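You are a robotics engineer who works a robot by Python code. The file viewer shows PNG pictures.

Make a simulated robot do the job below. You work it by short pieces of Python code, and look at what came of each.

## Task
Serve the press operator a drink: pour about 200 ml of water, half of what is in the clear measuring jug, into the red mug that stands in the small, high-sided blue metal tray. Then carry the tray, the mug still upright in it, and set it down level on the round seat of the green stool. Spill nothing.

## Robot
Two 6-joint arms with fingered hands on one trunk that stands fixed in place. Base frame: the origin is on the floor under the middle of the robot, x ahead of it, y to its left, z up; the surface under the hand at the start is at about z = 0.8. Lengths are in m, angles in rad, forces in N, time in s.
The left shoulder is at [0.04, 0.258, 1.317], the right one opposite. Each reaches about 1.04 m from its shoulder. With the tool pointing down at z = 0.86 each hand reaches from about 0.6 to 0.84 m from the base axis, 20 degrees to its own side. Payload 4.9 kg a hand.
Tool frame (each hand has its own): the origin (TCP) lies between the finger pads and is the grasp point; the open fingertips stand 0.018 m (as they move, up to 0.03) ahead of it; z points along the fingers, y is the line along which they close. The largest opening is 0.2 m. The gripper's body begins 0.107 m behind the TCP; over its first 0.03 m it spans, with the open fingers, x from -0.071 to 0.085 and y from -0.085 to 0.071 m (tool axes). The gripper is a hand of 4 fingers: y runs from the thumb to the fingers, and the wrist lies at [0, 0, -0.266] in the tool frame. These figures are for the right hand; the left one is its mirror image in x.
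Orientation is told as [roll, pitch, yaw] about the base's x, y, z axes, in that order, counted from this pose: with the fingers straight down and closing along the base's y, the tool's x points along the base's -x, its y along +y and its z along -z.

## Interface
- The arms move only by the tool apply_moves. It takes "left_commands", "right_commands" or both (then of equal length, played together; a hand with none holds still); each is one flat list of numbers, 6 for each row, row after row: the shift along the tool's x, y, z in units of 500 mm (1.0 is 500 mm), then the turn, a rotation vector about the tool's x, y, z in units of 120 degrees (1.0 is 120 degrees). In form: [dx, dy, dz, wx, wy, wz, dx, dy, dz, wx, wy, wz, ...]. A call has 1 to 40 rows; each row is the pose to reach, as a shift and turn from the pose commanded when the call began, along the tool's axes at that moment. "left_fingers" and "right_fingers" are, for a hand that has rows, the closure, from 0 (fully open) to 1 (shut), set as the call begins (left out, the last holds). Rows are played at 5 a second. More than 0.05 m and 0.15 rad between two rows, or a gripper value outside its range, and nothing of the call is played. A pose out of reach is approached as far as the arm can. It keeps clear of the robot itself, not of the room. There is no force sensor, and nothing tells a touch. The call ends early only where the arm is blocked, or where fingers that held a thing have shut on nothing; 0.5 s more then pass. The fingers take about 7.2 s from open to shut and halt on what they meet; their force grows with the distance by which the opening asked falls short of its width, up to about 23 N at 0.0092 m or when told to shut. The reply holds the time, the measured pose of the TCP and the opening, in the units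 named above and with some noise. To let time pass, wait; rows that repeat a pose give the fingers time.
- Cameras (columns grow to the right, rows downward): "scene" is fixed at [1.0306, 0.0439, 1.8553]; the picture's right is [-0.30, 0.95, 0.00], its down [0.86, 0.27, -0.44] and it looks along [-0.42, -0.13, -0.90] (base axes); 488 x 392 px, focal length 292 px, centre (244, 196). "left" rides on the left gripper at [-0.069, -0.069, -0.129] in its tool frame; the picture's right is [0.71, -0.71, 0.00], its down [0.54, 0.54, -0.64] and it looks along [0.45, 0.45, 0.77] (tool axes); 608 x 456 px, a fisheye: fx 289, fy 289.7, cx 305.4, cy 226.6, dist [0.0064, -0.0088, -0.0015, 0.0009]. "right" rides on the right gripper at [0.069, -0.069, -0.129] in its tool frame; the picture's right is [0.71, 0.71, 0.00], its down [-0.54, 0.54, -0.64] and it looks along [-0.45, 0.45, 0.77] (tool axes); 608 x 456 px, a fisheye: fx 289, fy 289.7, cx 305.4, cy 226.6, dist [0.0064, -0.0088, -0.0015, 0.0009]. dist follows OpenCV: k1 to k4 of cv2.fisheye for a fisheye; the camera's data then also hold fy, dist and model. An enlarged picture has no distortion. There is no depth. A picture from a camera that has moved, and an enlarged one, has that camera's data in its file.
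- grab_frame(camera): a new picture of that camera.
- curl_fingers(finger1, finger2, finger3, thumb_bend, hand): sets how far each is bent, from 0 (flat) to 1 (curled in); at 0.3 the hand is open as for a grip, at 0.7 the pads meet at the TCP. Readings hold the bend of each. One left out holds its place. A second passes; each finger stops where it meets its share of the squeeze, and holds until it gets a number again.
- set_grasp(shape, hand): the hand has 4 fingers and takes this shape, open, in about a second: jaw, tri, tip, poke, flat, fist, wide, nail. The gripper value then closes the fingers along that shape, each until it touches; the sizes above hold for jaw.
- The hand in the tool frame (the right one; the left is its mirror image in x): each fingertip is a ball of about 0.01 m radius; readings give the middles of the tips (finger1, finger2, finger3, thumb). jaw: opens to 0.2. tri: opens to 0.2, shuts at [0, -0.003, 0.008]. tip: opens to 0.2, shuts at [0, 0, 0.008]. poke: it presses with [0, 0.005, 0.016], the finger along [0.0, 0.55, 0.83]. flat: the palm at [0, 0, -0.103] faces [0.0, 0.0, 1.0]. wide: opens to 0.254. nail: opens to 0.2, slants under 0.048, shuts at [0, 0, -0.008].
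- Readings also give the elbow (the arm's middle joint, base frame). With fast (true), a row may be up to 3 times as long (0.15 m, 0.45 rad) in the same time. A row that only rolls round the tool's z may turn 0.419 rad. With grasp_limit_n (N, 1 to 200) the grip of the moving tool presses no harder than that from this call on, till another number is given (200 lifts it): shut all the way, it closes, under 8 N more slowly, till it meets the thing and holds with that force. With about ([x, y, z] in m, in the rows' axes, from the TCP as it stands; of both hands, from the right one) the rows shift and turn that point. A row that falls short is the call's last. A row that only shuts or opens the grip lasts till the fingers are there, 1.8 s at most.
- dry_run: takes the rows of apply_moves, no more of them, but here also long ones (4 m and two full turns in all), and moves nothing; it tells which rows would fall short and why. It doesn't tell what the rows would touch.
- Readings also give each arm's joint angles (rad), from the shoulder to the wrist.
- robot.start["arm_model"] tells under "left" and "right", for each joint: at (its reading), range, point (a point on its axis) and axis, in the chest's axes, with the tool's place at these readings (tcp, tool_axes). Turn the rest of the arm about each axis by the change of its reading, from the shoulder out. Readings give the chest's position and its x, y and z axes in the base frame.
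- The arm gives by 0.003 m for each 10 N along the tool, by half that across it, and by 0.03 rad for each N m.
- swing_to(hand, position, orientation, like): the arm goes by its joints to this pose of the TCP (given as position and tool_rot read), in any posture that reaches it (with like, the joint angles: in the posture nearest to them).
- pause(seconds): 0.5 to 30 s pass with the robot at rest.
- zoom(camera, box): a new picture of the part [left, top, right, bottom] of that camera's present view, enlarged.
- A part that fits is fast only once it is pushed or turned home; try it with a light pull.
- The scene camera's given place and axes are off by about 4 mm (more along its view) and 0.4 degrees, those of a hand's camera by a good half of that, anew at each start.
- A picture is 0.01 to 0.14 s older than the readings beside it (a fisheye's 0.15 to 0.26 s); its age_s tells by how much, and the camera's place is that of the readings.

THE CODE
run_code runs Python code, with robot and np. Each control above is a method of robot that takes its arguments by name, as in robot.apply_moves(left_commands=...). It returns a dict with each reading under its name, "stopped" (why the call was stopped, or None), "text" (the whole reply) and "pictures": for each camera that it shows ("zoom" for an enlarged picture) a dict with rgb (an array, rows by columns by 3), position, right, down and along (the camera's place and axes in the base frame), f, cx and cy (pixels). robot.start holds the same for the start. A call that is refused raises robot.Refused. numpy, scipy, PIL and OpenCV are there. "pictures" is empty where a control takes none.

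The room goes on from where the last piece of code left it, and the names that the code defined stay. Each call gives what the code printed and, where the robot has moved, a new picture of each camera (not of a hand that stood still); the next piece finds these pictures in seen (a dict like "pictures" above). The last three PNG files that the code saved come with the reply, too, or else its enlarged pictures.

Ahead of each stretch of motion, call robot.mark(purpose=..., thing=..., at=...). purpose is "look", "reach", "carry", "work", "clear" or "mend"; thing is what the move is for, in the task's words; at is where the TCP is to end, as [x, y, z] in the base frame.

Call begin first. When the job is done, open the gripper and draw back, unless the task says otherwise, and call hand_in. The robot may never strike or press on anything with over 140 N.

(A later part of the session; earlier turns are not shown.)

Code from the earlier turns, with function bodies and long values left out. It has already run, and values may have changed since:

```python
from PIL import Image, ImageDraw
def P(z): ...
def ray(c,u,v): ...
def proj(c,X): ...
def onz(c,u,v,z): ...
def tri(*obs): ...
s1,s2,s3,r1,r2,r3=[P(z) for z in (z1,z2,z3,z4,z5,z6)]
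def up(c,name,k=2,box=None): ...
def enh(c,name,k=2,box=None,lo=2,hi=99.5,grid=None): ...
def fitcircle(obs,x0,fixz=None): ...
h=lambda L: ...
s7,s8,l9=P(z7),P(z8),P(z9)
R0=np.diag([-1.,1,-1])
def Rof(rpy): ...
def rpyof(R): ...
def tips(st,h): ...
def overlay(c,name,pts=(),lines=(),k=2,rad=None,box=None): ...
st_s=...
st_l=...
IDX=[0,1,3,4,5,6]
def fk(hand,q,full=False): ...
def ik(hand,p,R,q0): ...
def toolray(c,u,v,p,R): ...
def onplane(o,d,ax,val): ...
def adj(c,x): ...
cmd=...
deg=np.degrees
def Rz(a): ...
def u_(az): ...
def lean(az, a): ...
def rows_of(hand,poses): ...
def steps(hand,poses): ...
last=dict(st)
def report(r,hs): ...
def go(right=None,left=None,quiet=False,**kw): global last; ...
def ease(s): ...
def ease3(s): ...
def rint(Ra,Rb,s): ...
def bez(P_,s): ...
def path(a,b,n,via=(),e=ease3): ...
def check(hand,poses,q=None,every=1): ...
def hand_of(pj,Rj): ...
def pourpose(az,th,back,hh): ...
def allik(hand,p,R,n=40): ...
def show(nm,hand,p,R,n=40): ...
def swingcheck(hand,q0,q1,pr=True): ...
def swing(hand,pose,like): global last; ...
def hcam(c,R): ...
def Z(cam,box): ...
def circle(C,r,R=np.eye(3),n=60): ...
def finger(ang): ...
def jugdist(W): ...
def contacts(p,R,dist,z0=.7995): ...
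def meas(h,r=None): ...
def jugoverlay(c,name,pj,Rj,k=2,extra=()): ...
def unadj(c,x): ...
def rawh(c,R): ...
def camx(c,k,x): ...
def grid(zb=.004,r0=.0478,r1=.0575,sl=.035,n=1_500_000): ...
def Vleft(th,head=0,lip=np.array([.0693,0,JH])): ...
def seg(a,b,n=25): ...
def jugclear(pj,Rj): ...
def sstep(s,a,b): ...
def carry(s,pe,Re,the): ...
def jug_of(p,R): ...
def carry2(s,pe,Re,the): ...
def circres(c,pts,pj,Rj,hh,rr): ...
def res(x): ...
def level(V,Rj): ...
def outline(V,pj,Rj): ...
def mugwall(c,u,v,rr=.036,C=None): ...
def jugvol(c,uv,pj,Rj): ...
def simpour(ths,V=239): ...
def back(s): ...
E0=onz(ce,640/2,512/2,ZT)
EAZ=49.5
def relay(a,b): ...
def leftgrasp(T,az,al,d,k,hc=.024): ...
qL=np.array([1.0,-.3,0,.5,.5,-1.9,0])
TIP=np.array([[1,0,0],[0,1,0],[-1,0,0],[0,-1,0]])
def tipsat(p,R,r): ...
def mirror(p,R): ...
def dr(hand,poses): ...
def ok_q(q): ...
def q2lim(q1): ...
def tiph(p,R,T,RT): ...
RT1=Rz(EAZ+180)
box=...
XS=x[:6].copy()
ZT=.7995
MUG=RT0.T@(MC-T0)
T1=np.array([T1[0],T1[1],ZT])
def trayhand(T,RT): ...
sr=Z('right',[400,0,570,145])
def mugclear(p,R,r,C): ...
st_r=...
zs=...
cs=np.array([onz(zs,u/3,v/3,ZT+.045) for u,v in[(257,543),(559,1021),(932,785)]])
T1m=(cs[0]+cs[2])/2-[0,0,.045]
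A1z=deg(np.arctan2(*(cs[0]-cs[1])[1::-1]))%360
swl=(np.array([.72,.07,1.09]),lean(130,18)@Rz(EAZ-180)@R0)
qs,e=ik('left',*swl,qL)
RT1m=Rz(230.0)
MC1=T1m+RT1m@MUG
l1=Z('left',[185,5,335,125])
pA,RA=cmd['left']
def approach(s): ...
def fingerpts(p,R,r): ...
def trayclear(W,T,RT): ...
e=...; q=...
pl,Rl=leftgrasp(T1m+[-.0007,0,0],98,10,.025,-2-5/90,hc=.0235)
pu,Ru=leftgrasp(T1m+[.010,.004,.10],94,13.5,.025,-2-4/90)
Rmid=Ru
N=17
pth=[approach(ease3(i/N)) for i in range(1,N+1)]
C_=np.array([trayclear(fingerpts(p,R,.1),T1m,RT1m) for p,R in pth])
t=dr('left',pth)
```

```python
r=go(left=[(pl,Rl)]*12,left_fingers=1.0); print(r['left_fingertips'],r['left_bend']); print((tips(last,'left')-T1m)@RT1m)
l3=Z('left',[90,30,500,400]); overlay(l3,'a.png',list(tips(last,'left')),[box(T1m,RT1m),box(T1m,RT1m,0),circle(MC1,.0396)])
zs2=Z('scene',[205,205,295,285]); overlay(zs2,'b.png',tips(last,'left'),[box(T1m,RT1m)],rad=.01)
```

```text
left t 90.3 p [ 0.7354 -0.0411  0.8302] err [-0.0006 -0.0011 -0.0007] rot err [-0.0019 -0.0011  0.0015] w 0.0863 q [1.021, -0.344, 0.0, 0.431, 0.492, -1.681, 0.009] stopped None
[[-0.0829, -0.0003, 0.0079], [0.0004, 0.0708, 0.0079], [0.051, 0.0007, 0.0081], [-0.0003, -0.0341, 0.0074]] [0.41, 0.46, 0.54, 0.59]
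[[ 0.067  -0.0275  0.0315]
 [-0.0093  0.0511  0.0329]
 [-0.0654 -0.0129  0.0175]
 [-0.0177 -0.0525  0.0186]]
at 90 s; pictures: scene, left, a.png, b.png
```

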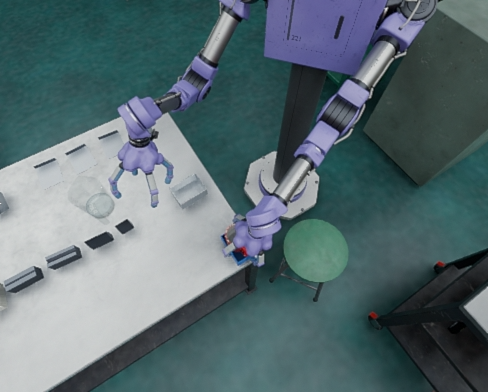

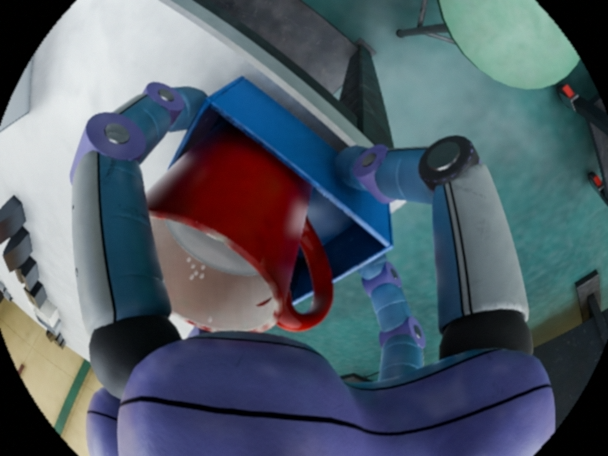

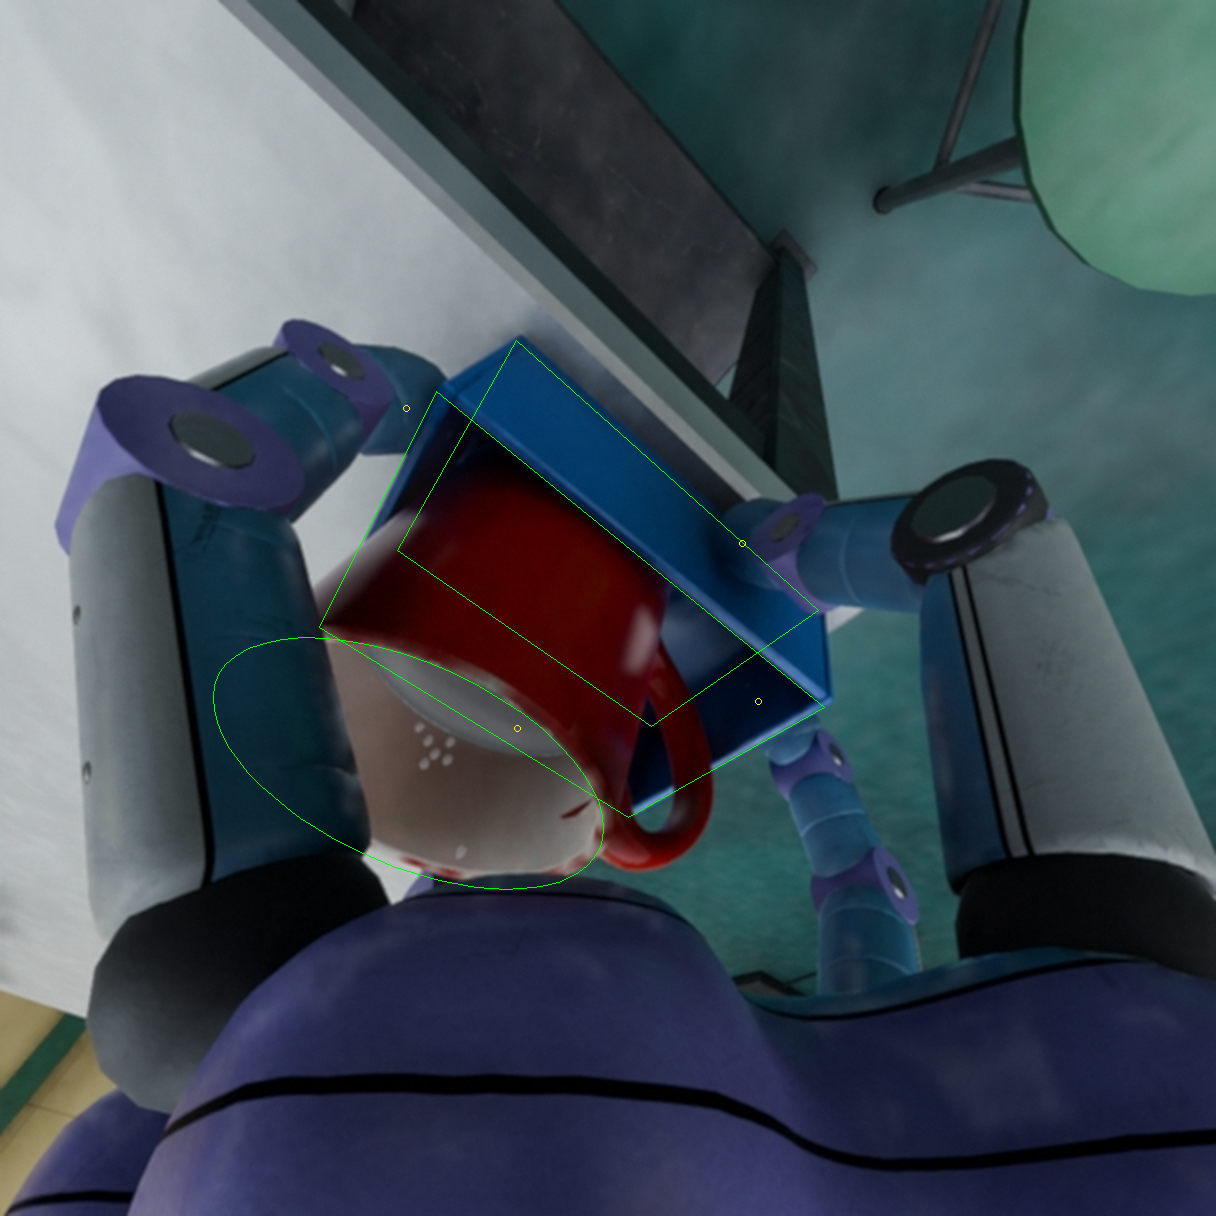

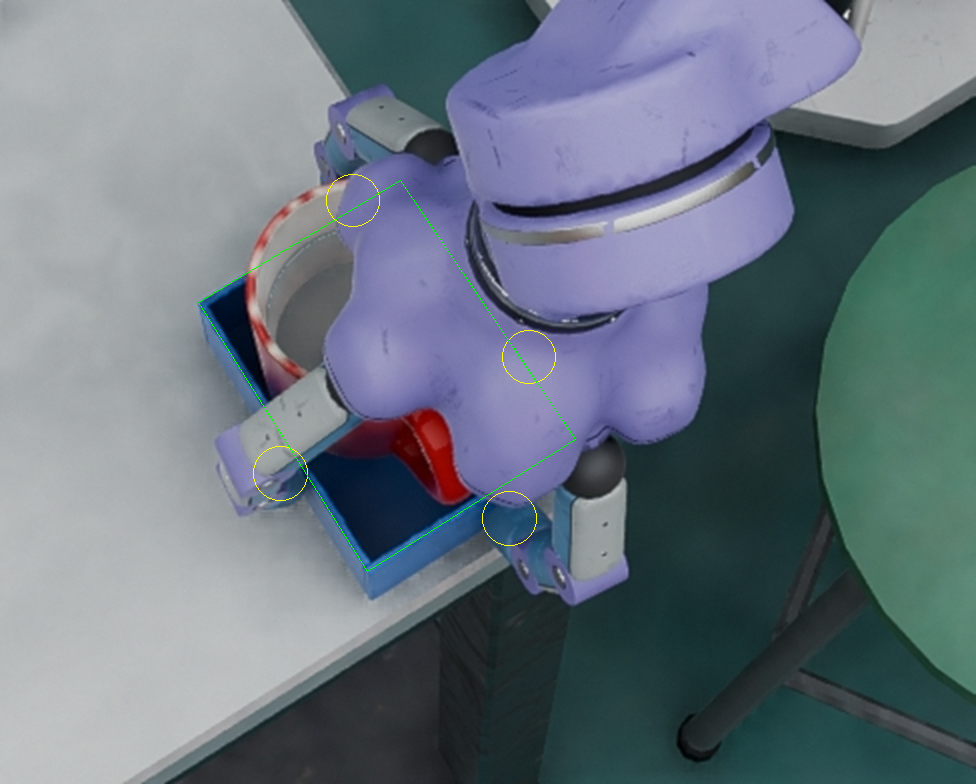

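```python
Lp=RT1m.T@(pl-T1m); LR=RT1m.T@Rl
def lhand(T,RT): return T+RT@Lp,RT@LR
SC=np.array([.545,.261,.4505]); RT2=Rz(230+40)
T2=T1m+[.002,.005,.022]
pth=path(cmd['left'],lhand(T2,RT1m),4); t=dr('left',pth); print(t)
if 'every row' in t:
    robot.mark(purpose='carry',thing='blue metal tray with the red mug',at=[float(v) for v in lhand(SC,RT2)[0]])
    r=go(left=pth); print(r['left_fingertips'])
    l4=Z('left',[90,30,500,400])
    Image.fromarray(((l3['rgb'].astype(int)+l4['rgb'])//2).astype(np.uint8)).resize((1216,1216),Image.LANCZOS).save('a.png')
N=33; TP=[]
for i in range(1,N+1):
    s=ease3(i/N)
    TP.append((bez([T2,T2+[-.02,.10,.025],np.array([.60,.24,.83]),SC+[0,0,.22],SC+[0,0,.09],SC+[0,0,.012]],s),Rz(230+40*sstep(i/N,.1,.85))))
pth=[lhand(*t) for t in TP]; print(steps('left',pth),dr('left',pth))
q=np.array(last['left_joint angles'])
for (T,RT),(p,R) in list(zip(TP,pth))[::2]:
    q,e=ik('left',p,R,q); W=np.r_[box(T,RT,0),tipsat(p,R,.09)]; L=np.c_[(W-E0)@u_(EAZ-90),(W-E0)@u_(EAZ+180),ZT-W[:,2]]
    print(T,np.round(q[IDX],2),'bench clear %.3f'%np.linalg.norm(np.minimum(L,0),axis=1).min())
```

```text
every row is in reach
left t 91.5 p [ 0.7376 -0.0349  0.8529] err [-0.0004  0.0001  0.    ] rot err [ 0.003  -0.0019  0.0001] w 0.0862 q [0.995, -0.346, 0.0, 0.532, 0.527, -1.789, 0.052] stopped None
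[[-0.0835, -0.0012, 0.0078], [-0.0001, 0.0707, 0.0076], [0.051, 0.0007, 0.0081], [-0.0003, -0.0341, 0.0074]]
(np.float64(0.0305), 0.0423) every row is in reach
[ 0.7421 -0.0597  0.8218] [ 1.   -0.34  0.53  0.53 -1.79  0.05] bench clear 0.022
[ 0.7395 -0.0489  0.8242] [ 0.95 -0.33  0.61  0.55 -1.85  0.06] bench clear 0.025
[ 0.7326 -0.0269  0.8274] [ 0.88 -0.32  0.76  0.6  -1.95  0.09] bench clear 0.028
[0.7195 0.0065 0.8291] [ 0.78 -0.29  0.94  0.66 -2.07  0.14] bench clear 0.030
[0.6993 0.0491 0.8257] [ 0.67 -0.24  1.13  0.74 -2.18  0.21] bench clear 0.026
[0.6732 0.0968 0.814 ] [ 0.56 -0.18  1.3   0.82 -2.26  0.28] bench clear 0.051
[0.6441 0.1438 0.7914] [ 0.44 -0.1   1.44  0.89 -2.27  0.33] bench clear 0.098
[0.6153 0.1848 0.7576] [ 0.33 -0.02  1.52  0.92 -2.2   0.34] bench clear 0.143
[0.5903 0.2167 0.7142] [ 0.23  0.05  1.54  0.9  -2.06  0.33] bench clear 0.180
[0.5709 0.2383 0.6653] [ 0.15  0.09  1.51  0.84 -1.9   0.3 ] bench clear 0.206
[0.5578 0.2511 0.6155] [ 0.11  0.1   1.43  0.77 -1.72  0.27] bench clear 0.223
[0.5503 0.2575 0.5694] [ 0.1   0.1   1.32  0.7  -1.56  0.24] bench clear 0.232
[0.5467 0.26   0.5305] [ 0.12  0.09  1.21  0.64 -1.43  0.21] bench clear 0.236
[0.5454 0.2608 0.5002] [ 0.15  0.09  1.09  0.6  -1.32  0.17] bench clear 0.237
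[0.545  0.261  0.4791] [ 0.18  0.08  0.99  0.57 -1.24  0.13] bench clear 0.238
[0.545  0.261  0.4667] [ 0.2   0.08  0.93  0.56 -1.19  0.11] bench clear 0.238
[0.545  0.261  0.4625] [ 0.21  0.08  0.91  0.55 -1.17  0.1 ] bench clear 0.238
at 92 s; pictures: scene, left, a.png
```

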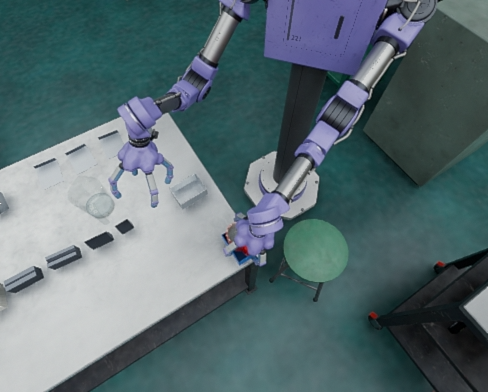

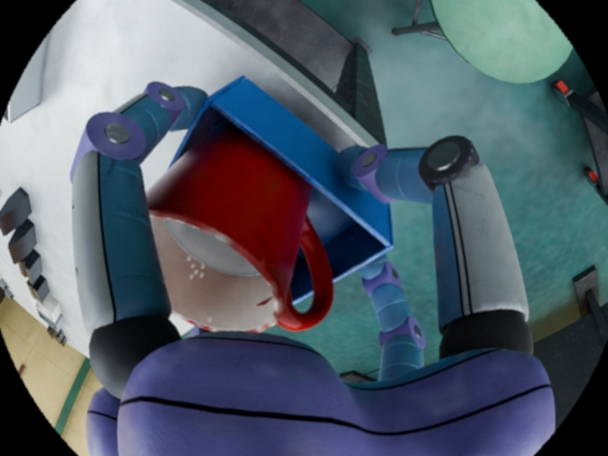

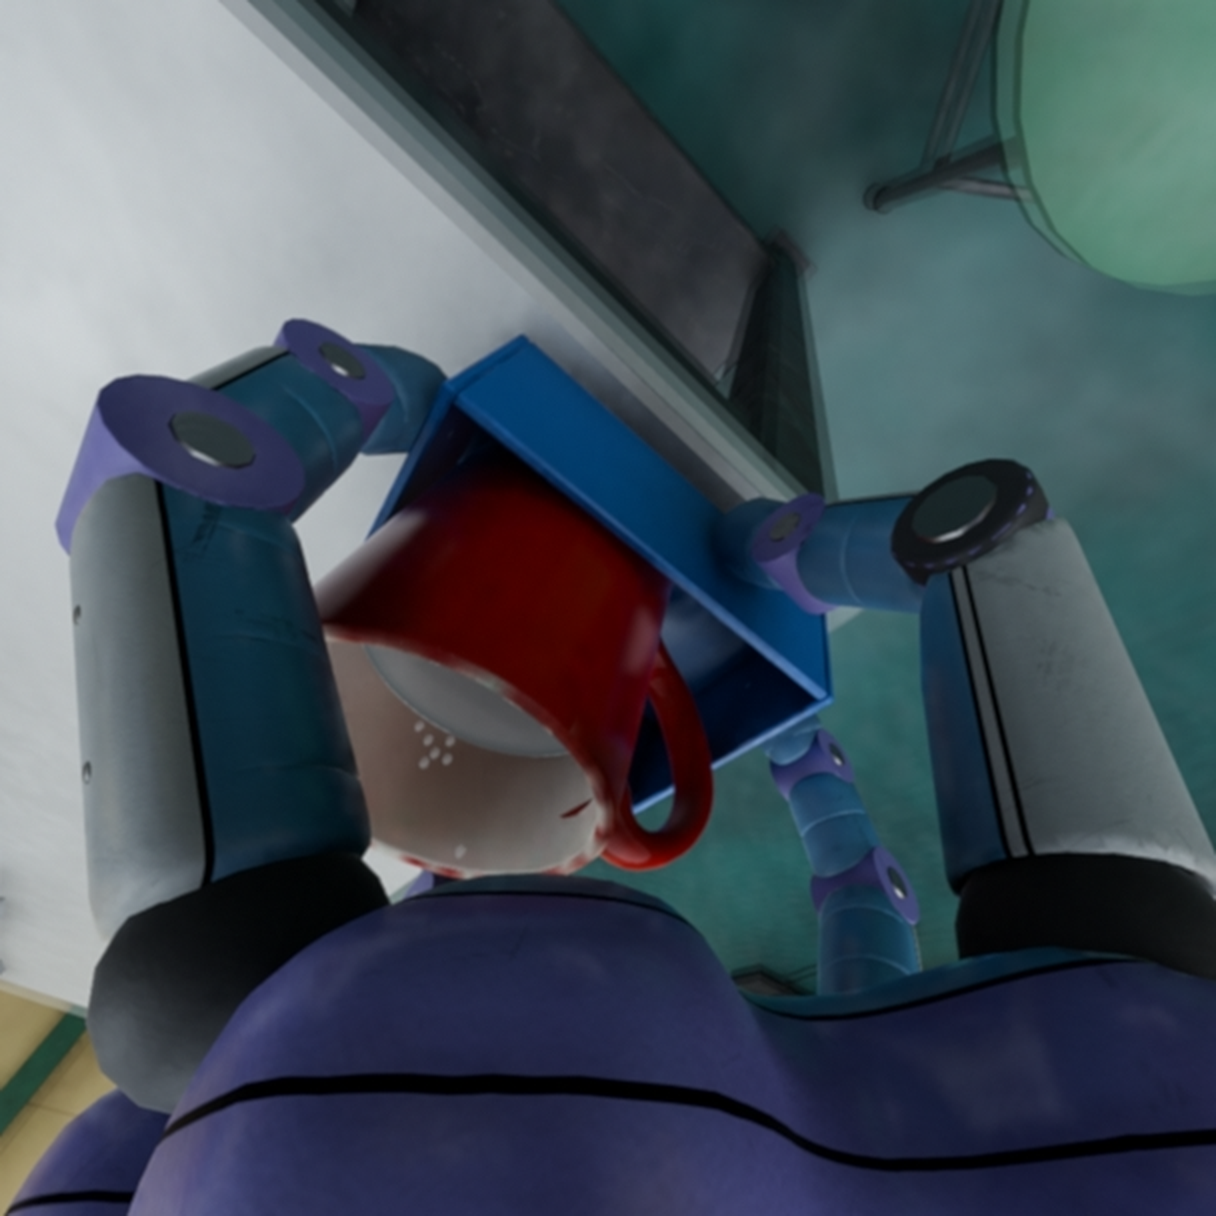

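```python
robot.mark(purpose='carry',thing='blue metal tray with the red mug',at=[float(v) for v in lhand(SC,RT2)[0]])
r=go(left=pth); print(r['left_fingertips'])
T3=SC+[0,0,.012]
lf=robot.grab_frame(camera='left')['pictures']['left']; overlay(lf,'a.png',[],[circle(SC,.1603,n=120),box(T3,RT2),box(T3,RT2,0)])
zs3=Z('scene',[270,205,360,295]); overlay(zs3,'b.png',tips(last,'left'),[box(T3,RT2),box(T3,RT2,0),circle(SC,.1603)],rad=.01,k=3)
l5=Z('left',[90,30,500,400]); Image.fromarray(((l3['rgb'].astype(int)+l5['rgb'])//2).astype(np.uint8)).resize((1216,1216),Image.LANCZOS).save('c.png')
```

```text
left t 98.4 p [0.5255 0.2775 0.4994] err [ 0.0006 -0.0007  0.0055] rot err [-0.0054  0.0014 -0.001 ] w 0.0854 q [0.201, 0.082, 0.0, 0.929, 0.565, -1.189, 0.099] stopped None
[[-0.0834, -0.001, 0.0076], [-0.0001, 0.0707, 0.0076], [0.051, 0.0007, 0.0081], [-0.0003, -0.0341, 0.0074]]
at 98 s; pictures: scene, left, a.png, b.png, c.png
```

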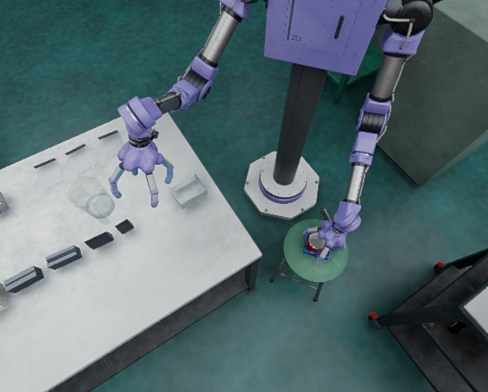

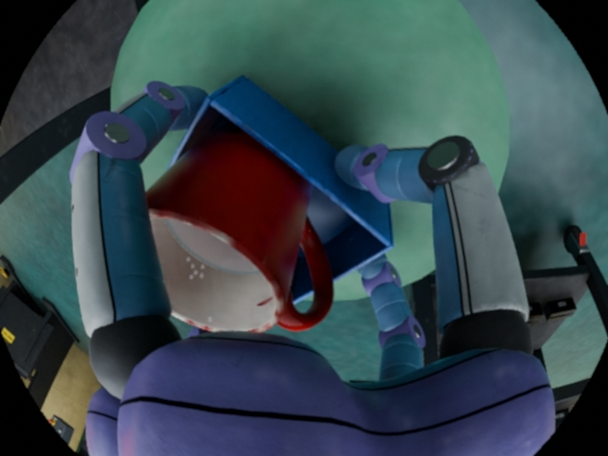

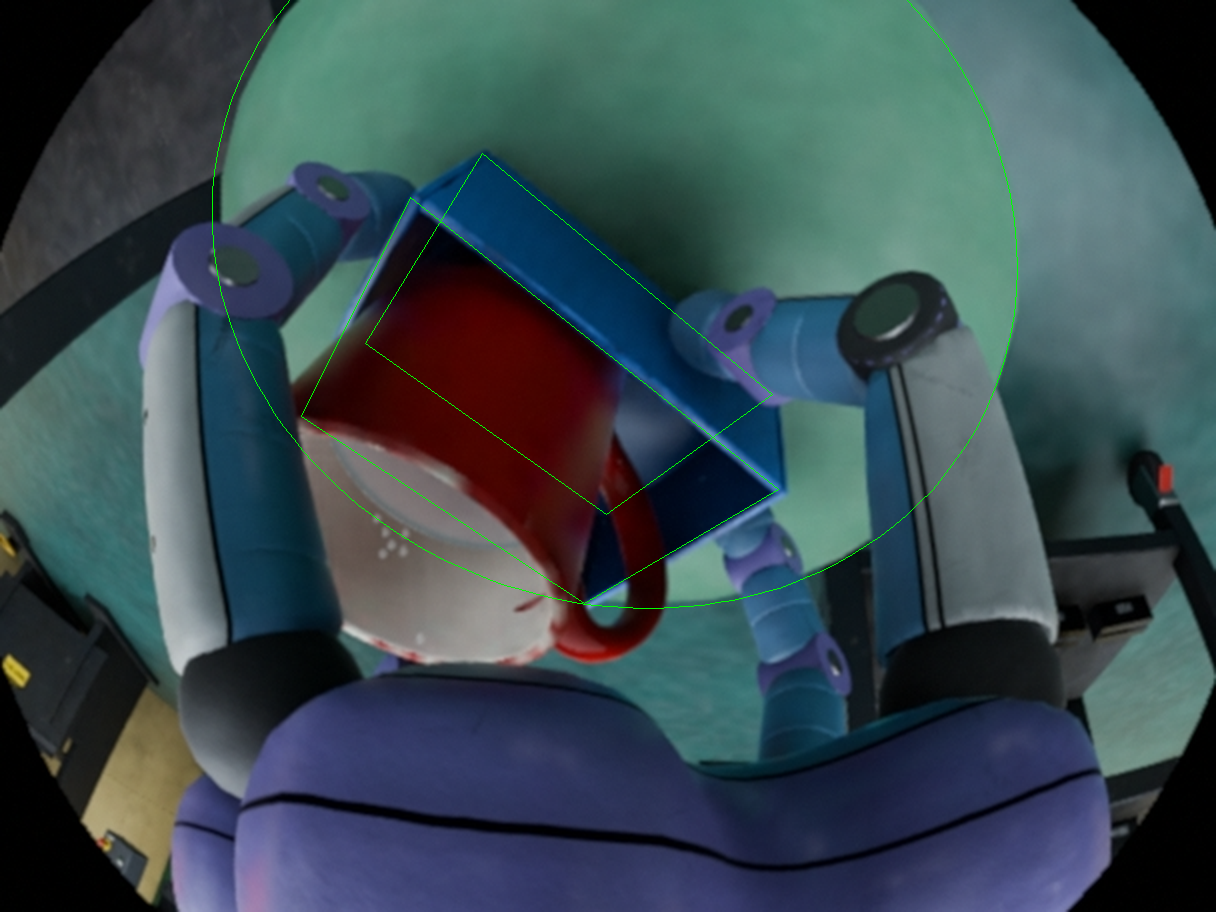

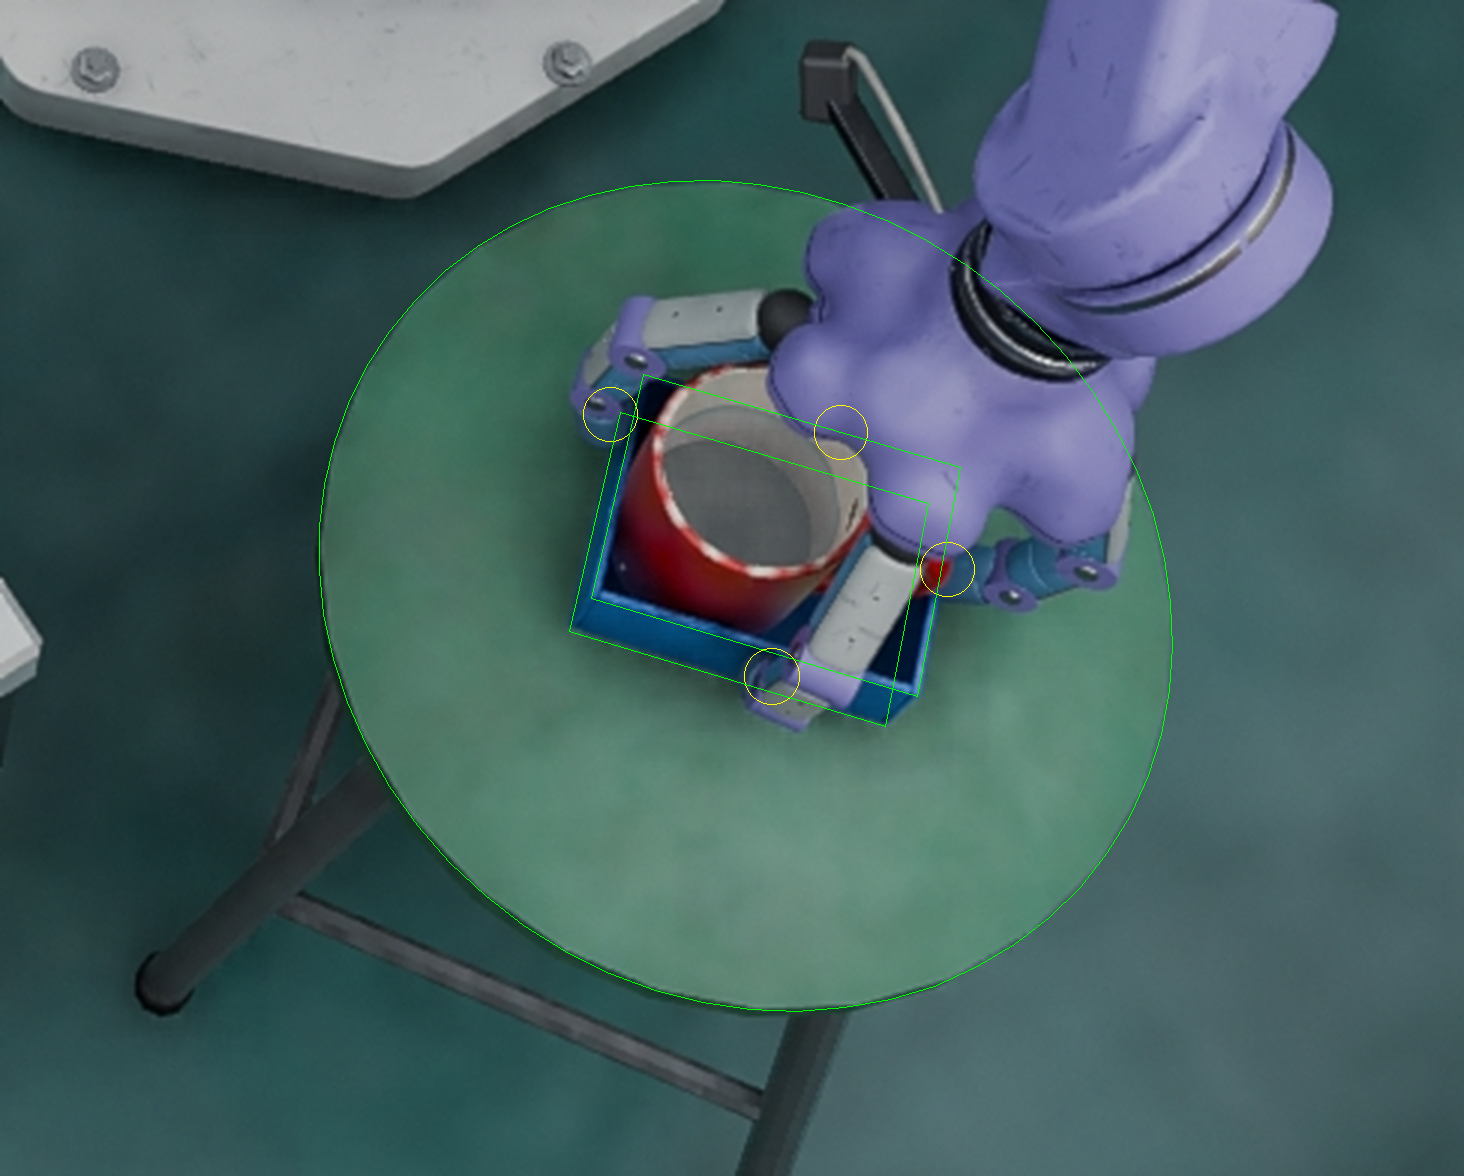

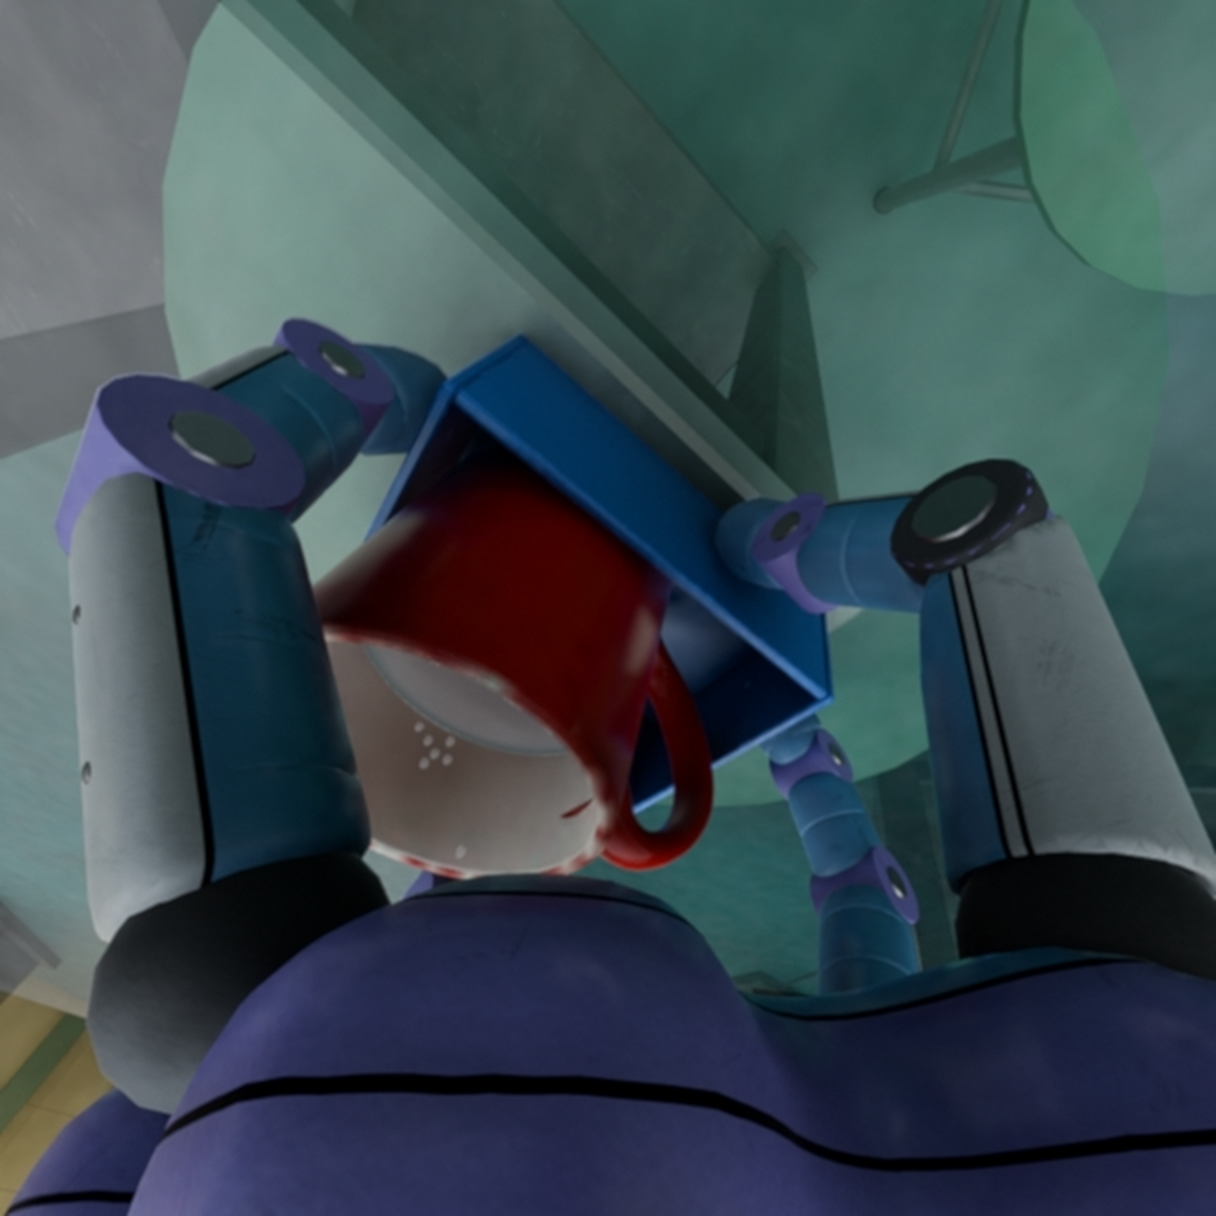

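```python
print(r['text'])
pc,Rc=cmd['left']; camc=pc+Rc@[-.069,-.069,-.129]
for c in(lf,l5,seen['left']): print(c['position']-camc)
print('ref',l3['position']-(pl+Rl@[-.069,-.069,-.129]))
l6=Z('left',[200,40,400,200]); up(l6,'a.png',2); print(l6['position']-camc)
l7=Z('left',[400,0,540,200]); enh(l7,'b.png',2)
st_l5=h([(220,0),(192,48),(170,135),(162,190),(166,305),(1100,45),(1160,212),(1170,340),(1142,495),(1100,580),(900,770),(760,803)])
print(fitcircle([(l5,st_l5),(l9,st_l),(sr,st_r),(adj(s3,XS),st_s)],[.54,.26,.45,.16]))
enh(sr,'c.png',3,box=[40,190,400,590],lo=30,hi=99)
```

```text
t: 98.4
left_position: [0.5255, 0.2775, 0.4994]
left_tool_rot: [0.14, -0.109, -1.675]
left_gripper_width: 0.0854
left_shape: jaw
left_bend: [0.41, 0.46, 0.54, 0.59]
left_fingertips: [[-0.0834, -0.001, 0.0076], [-0.0001, 0.0707, 0.0076], [0.051, 0.0007, 0.0081], [-0.0003, -0.0341, 0.0074]]
left_joint angles: [0.201, 0.082, 0.0, 0.929, 0.565, -1.189, 0.099]
left_elbow: [0.1466, 0.2856, 0.9603]
right_position: [0.688, -0.4202, 0.9912]
right_tool_rot: [0.194, -0.328, -0.727]
right_gripper_width: 0.1492
right_shape: jaw
right_bend: [0.4, 0.4, 0.4, 0.4]
right_fingertips: [[0.0841, -0.0006, 0.0085], [-0.0006, 0.0839, 0.0082], [-0.0838, -0.0005, 0.0082], [-0.0001, -0.0835, 0.0081]]
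right_joint angles: [0.545, 0.387, 0.0, 1.628, 1.134, -2.251, -0.072]
right_elbow: [0.248, -0.3998, 1.0405]
left joints allow a turn about the tool's z of: [2.967, -2.793]
chest position: [-0.0011, 0.0003, 1.3166]
chest axes: [[1.0, 0.0001, 0.0003], [-0.0001, 1.0, 0.0001], [-0.0003, -0.0001, 1.0]]
[-0.0006  0.0001  0.0039]
[-0.0006  0.0001  0.0039]
[-0.0006  0.0001  0.0039]
ref [-0.0009 -0.0003 -0.0001]
[-0.0006  0.0001  0.0039]
(array([0.544 , 0.2621, 0.4485, 0.1604]), np.float64(0.0015202359273421744))
at 98 s; pictures: a.png, b.png, c.png
```

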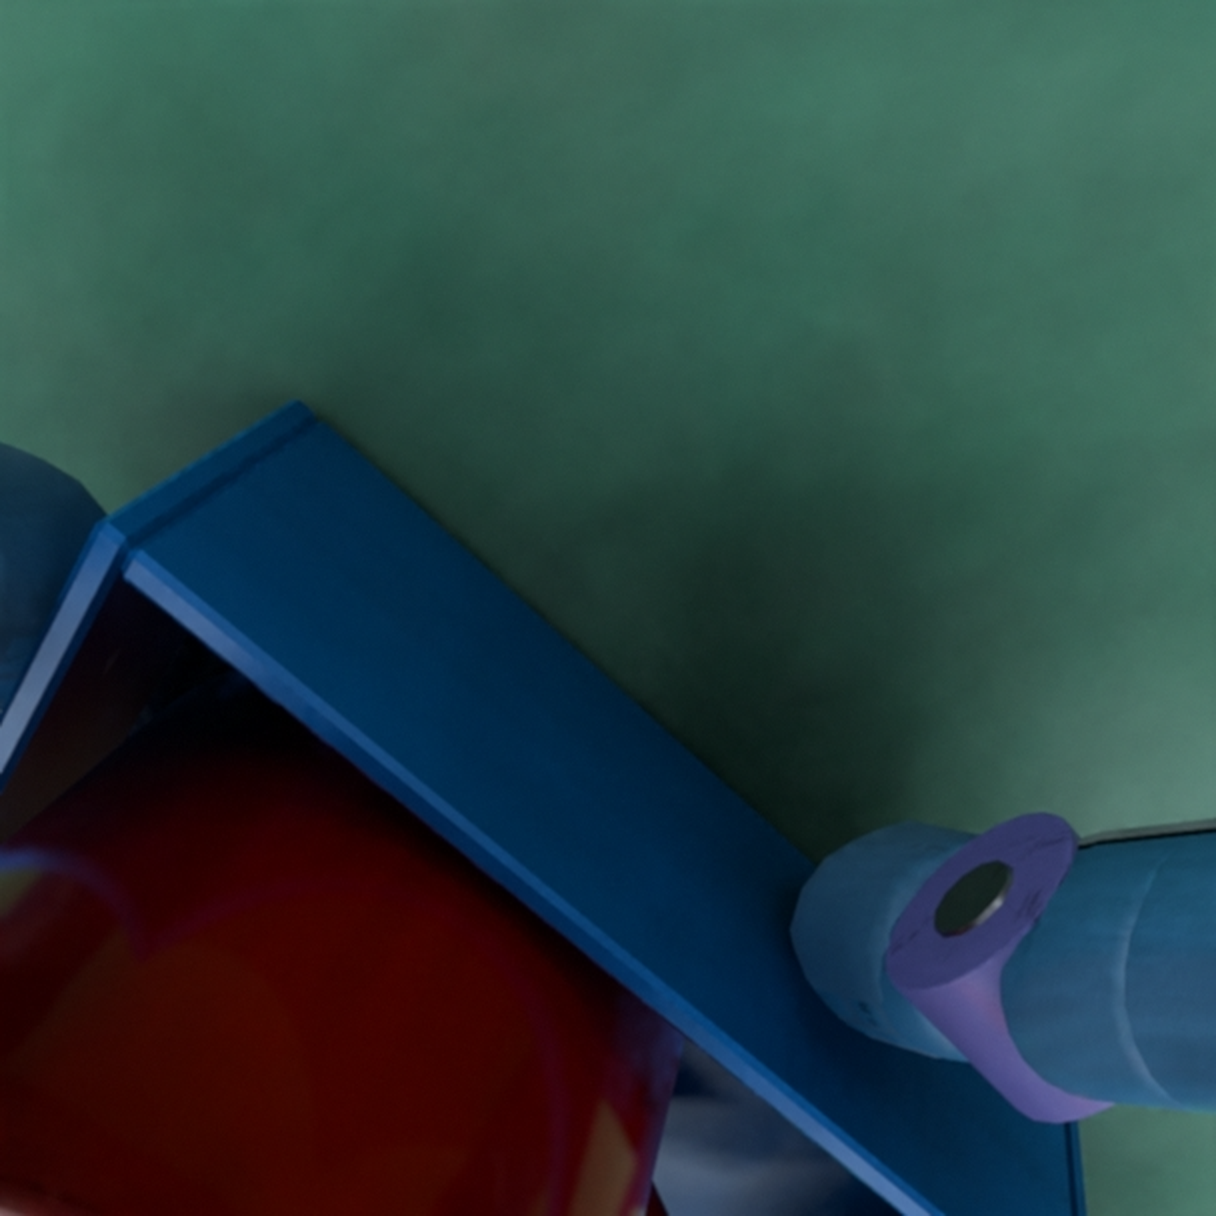

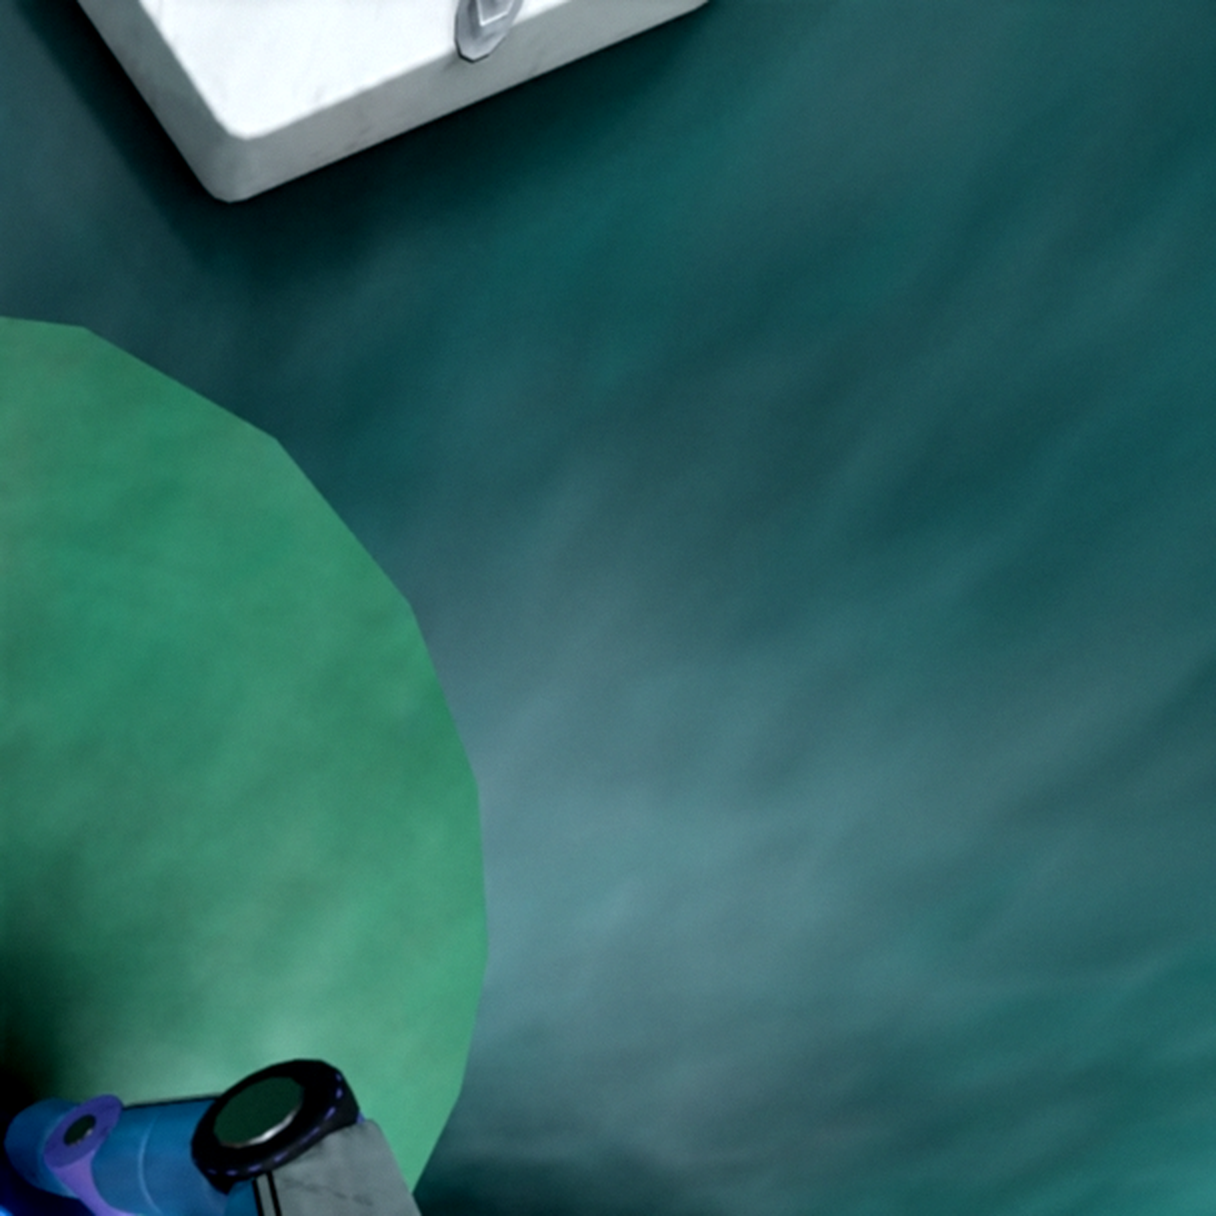

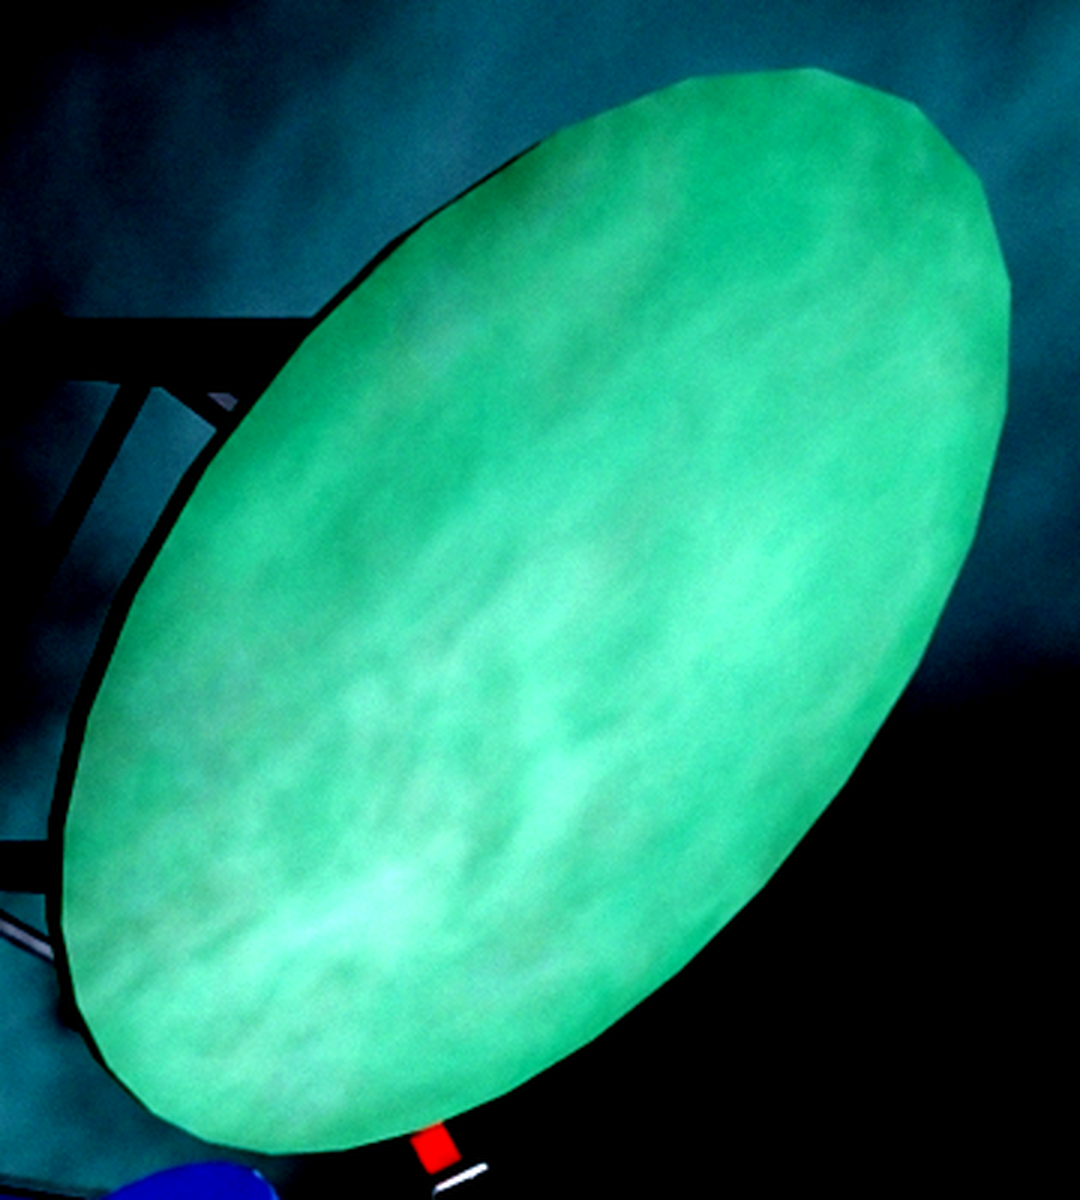

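```python
from scipy.ndimage import map_coordinates, gaussian_filter
def patch(c,C,z,hw=.045):
    g=np.arange(-hw,hw,.001); X,Y=np.meshgrid(g,g); uv=proj(c,np.c_[X.ravel()+C[0],Y.ravel()+C[1],np.full(X.size,z)])
    im=c['rgb'].astype(float); out=[]
    for ch in (im[...,1],im[...,1]-im[...,0]):
        a=map_coordinates(ch,[uv[:,1],uv[:,0]],order=1,mode='nearest').reshape(X.shape); a=gaussian_filter(a,1.5)-gaussian_filter(a,7); out.append(a/a.std())
    return np.array(out)
zs_=np.arange(.435,.49,.002)
for off in[(0,0),(.05,0),(-.05,0),(0,.05),(0,-.05),(-.07,.06)]:
    C=SC[:2]+off; o=[]
    for a,b in[(sr,adj(s3,XS)),(sr,l9)]:
        n=[(patch(a,C,z)*patch(b,C,z)).mean() for z in zs_]; o.append((round(zs_[np.argmax(n)],3),round(max(n),2)))
    print(off,o)
print('tray foot',r['left_position'][2]-(pl[2]-.0005-ZT))
```

```text
(0, 0) [(np.float64(0.467), np.float64(0.77)), (np.float64(0.465), np.float64(0.65))]
(0.05, 0) [(np.float64(0.467), np.float64(0.79)), (np.float64(0.465), np.float64(0.63))]
(-0.05, 0) [(np.float64(0.467), np.float64(0.75)), (np.float64(0.463), np.float64(0.69))]
(0, 0.05) [(np.float64(0.467), np.float64(0.82)), (np.float64(0.463), np.float64(0.7))]
(0, -0.05) [(np.float64(0.469), np.float64(0.65)), (np.float64(0.463), np.float64(0.4))]
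(-0.07, 0.06) [(np.float64(0.461), np.float64(0.53)), (np.float64(0.461), np.float64(0.38))]
tray foot 0.4685215379759023
at 98 s; pictures: none, as the robot has not moved
```

```python
T4=np.array([SC[0],SC[1],.468]); pA=pc+[0,0,.0042]; RA=Rc
pH=np.array([.52,.36,.80]); RH=lean(180,8)@RA
N=15; rise=[(bez([pA,pA+[0,0,.10],pA+[-.005,.005,.20],pH],ease3(i/N)),rint(RA,RH,sstep(i/N,.4,1))) for i in range(1,N+1)]
C_=np.array([trayclear(fingerpts(p,R,.097),T4,RT2) for p,R in rise]); print(C_.min(0)); t=dr('left',[(pA,RA)]+rise); print(t,steps('left',[(pA,RA)]+rise))
if 'every row' in t:
    robot.mark(purpose='carry',thing='blue metal tray with the red mug',at=[float(v) for v in pA])
    r=go(left=[(pA,RA)])
    robot.mark(purpose='clear',thing='blue metal tray',at=[float(v) for v in pH])
    r=go(left=[(pA,RA)]*6+rise,left_fingers=0.0); print(r['left_fingertips'])
    zs4=Z('scene',[280,215,352,285]); overlay(zs4,'a.png',[],[box(T4,RT2),circle(T4+RT2@MUG,.0396)],k=3)
    up(Z('scene',[0,100,280,330]),'b.png',3)
```

```text
[0.009 0.04  0.01  0.001]
every row is in reach (np.float64(0.0309), 0.0232)
left t 98.9 p [0.5251 0.2773 0.4999] err [ 0.0002 -0.0009  0.0018] rot err [-0.0023  0.002  -0.0041] w 0.0853 q [0.197, 0.08, 0.0, 0.934, 0.564, -1.194, 0.106] stopped None
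left t 105.0 p [0.5198 0.3594 0.7995] err [-0.0002 -0.0006 -0.0005] rot err [-0.0004  0.0043  0.0021] w 0.199 q [-0.038, 0.494, 0.0, 1.892, 1.171, -1.859, 0.651] stopped None
[[-0.11, 0.0001, 0.0081], [-0.0001, 0.11, 0.0078], [0.1095, 0.0004, 0.0078], [-0.0004, -0.1103, 0.008]]
at 105 s; pictures: scene, left, a.png, b.png
```

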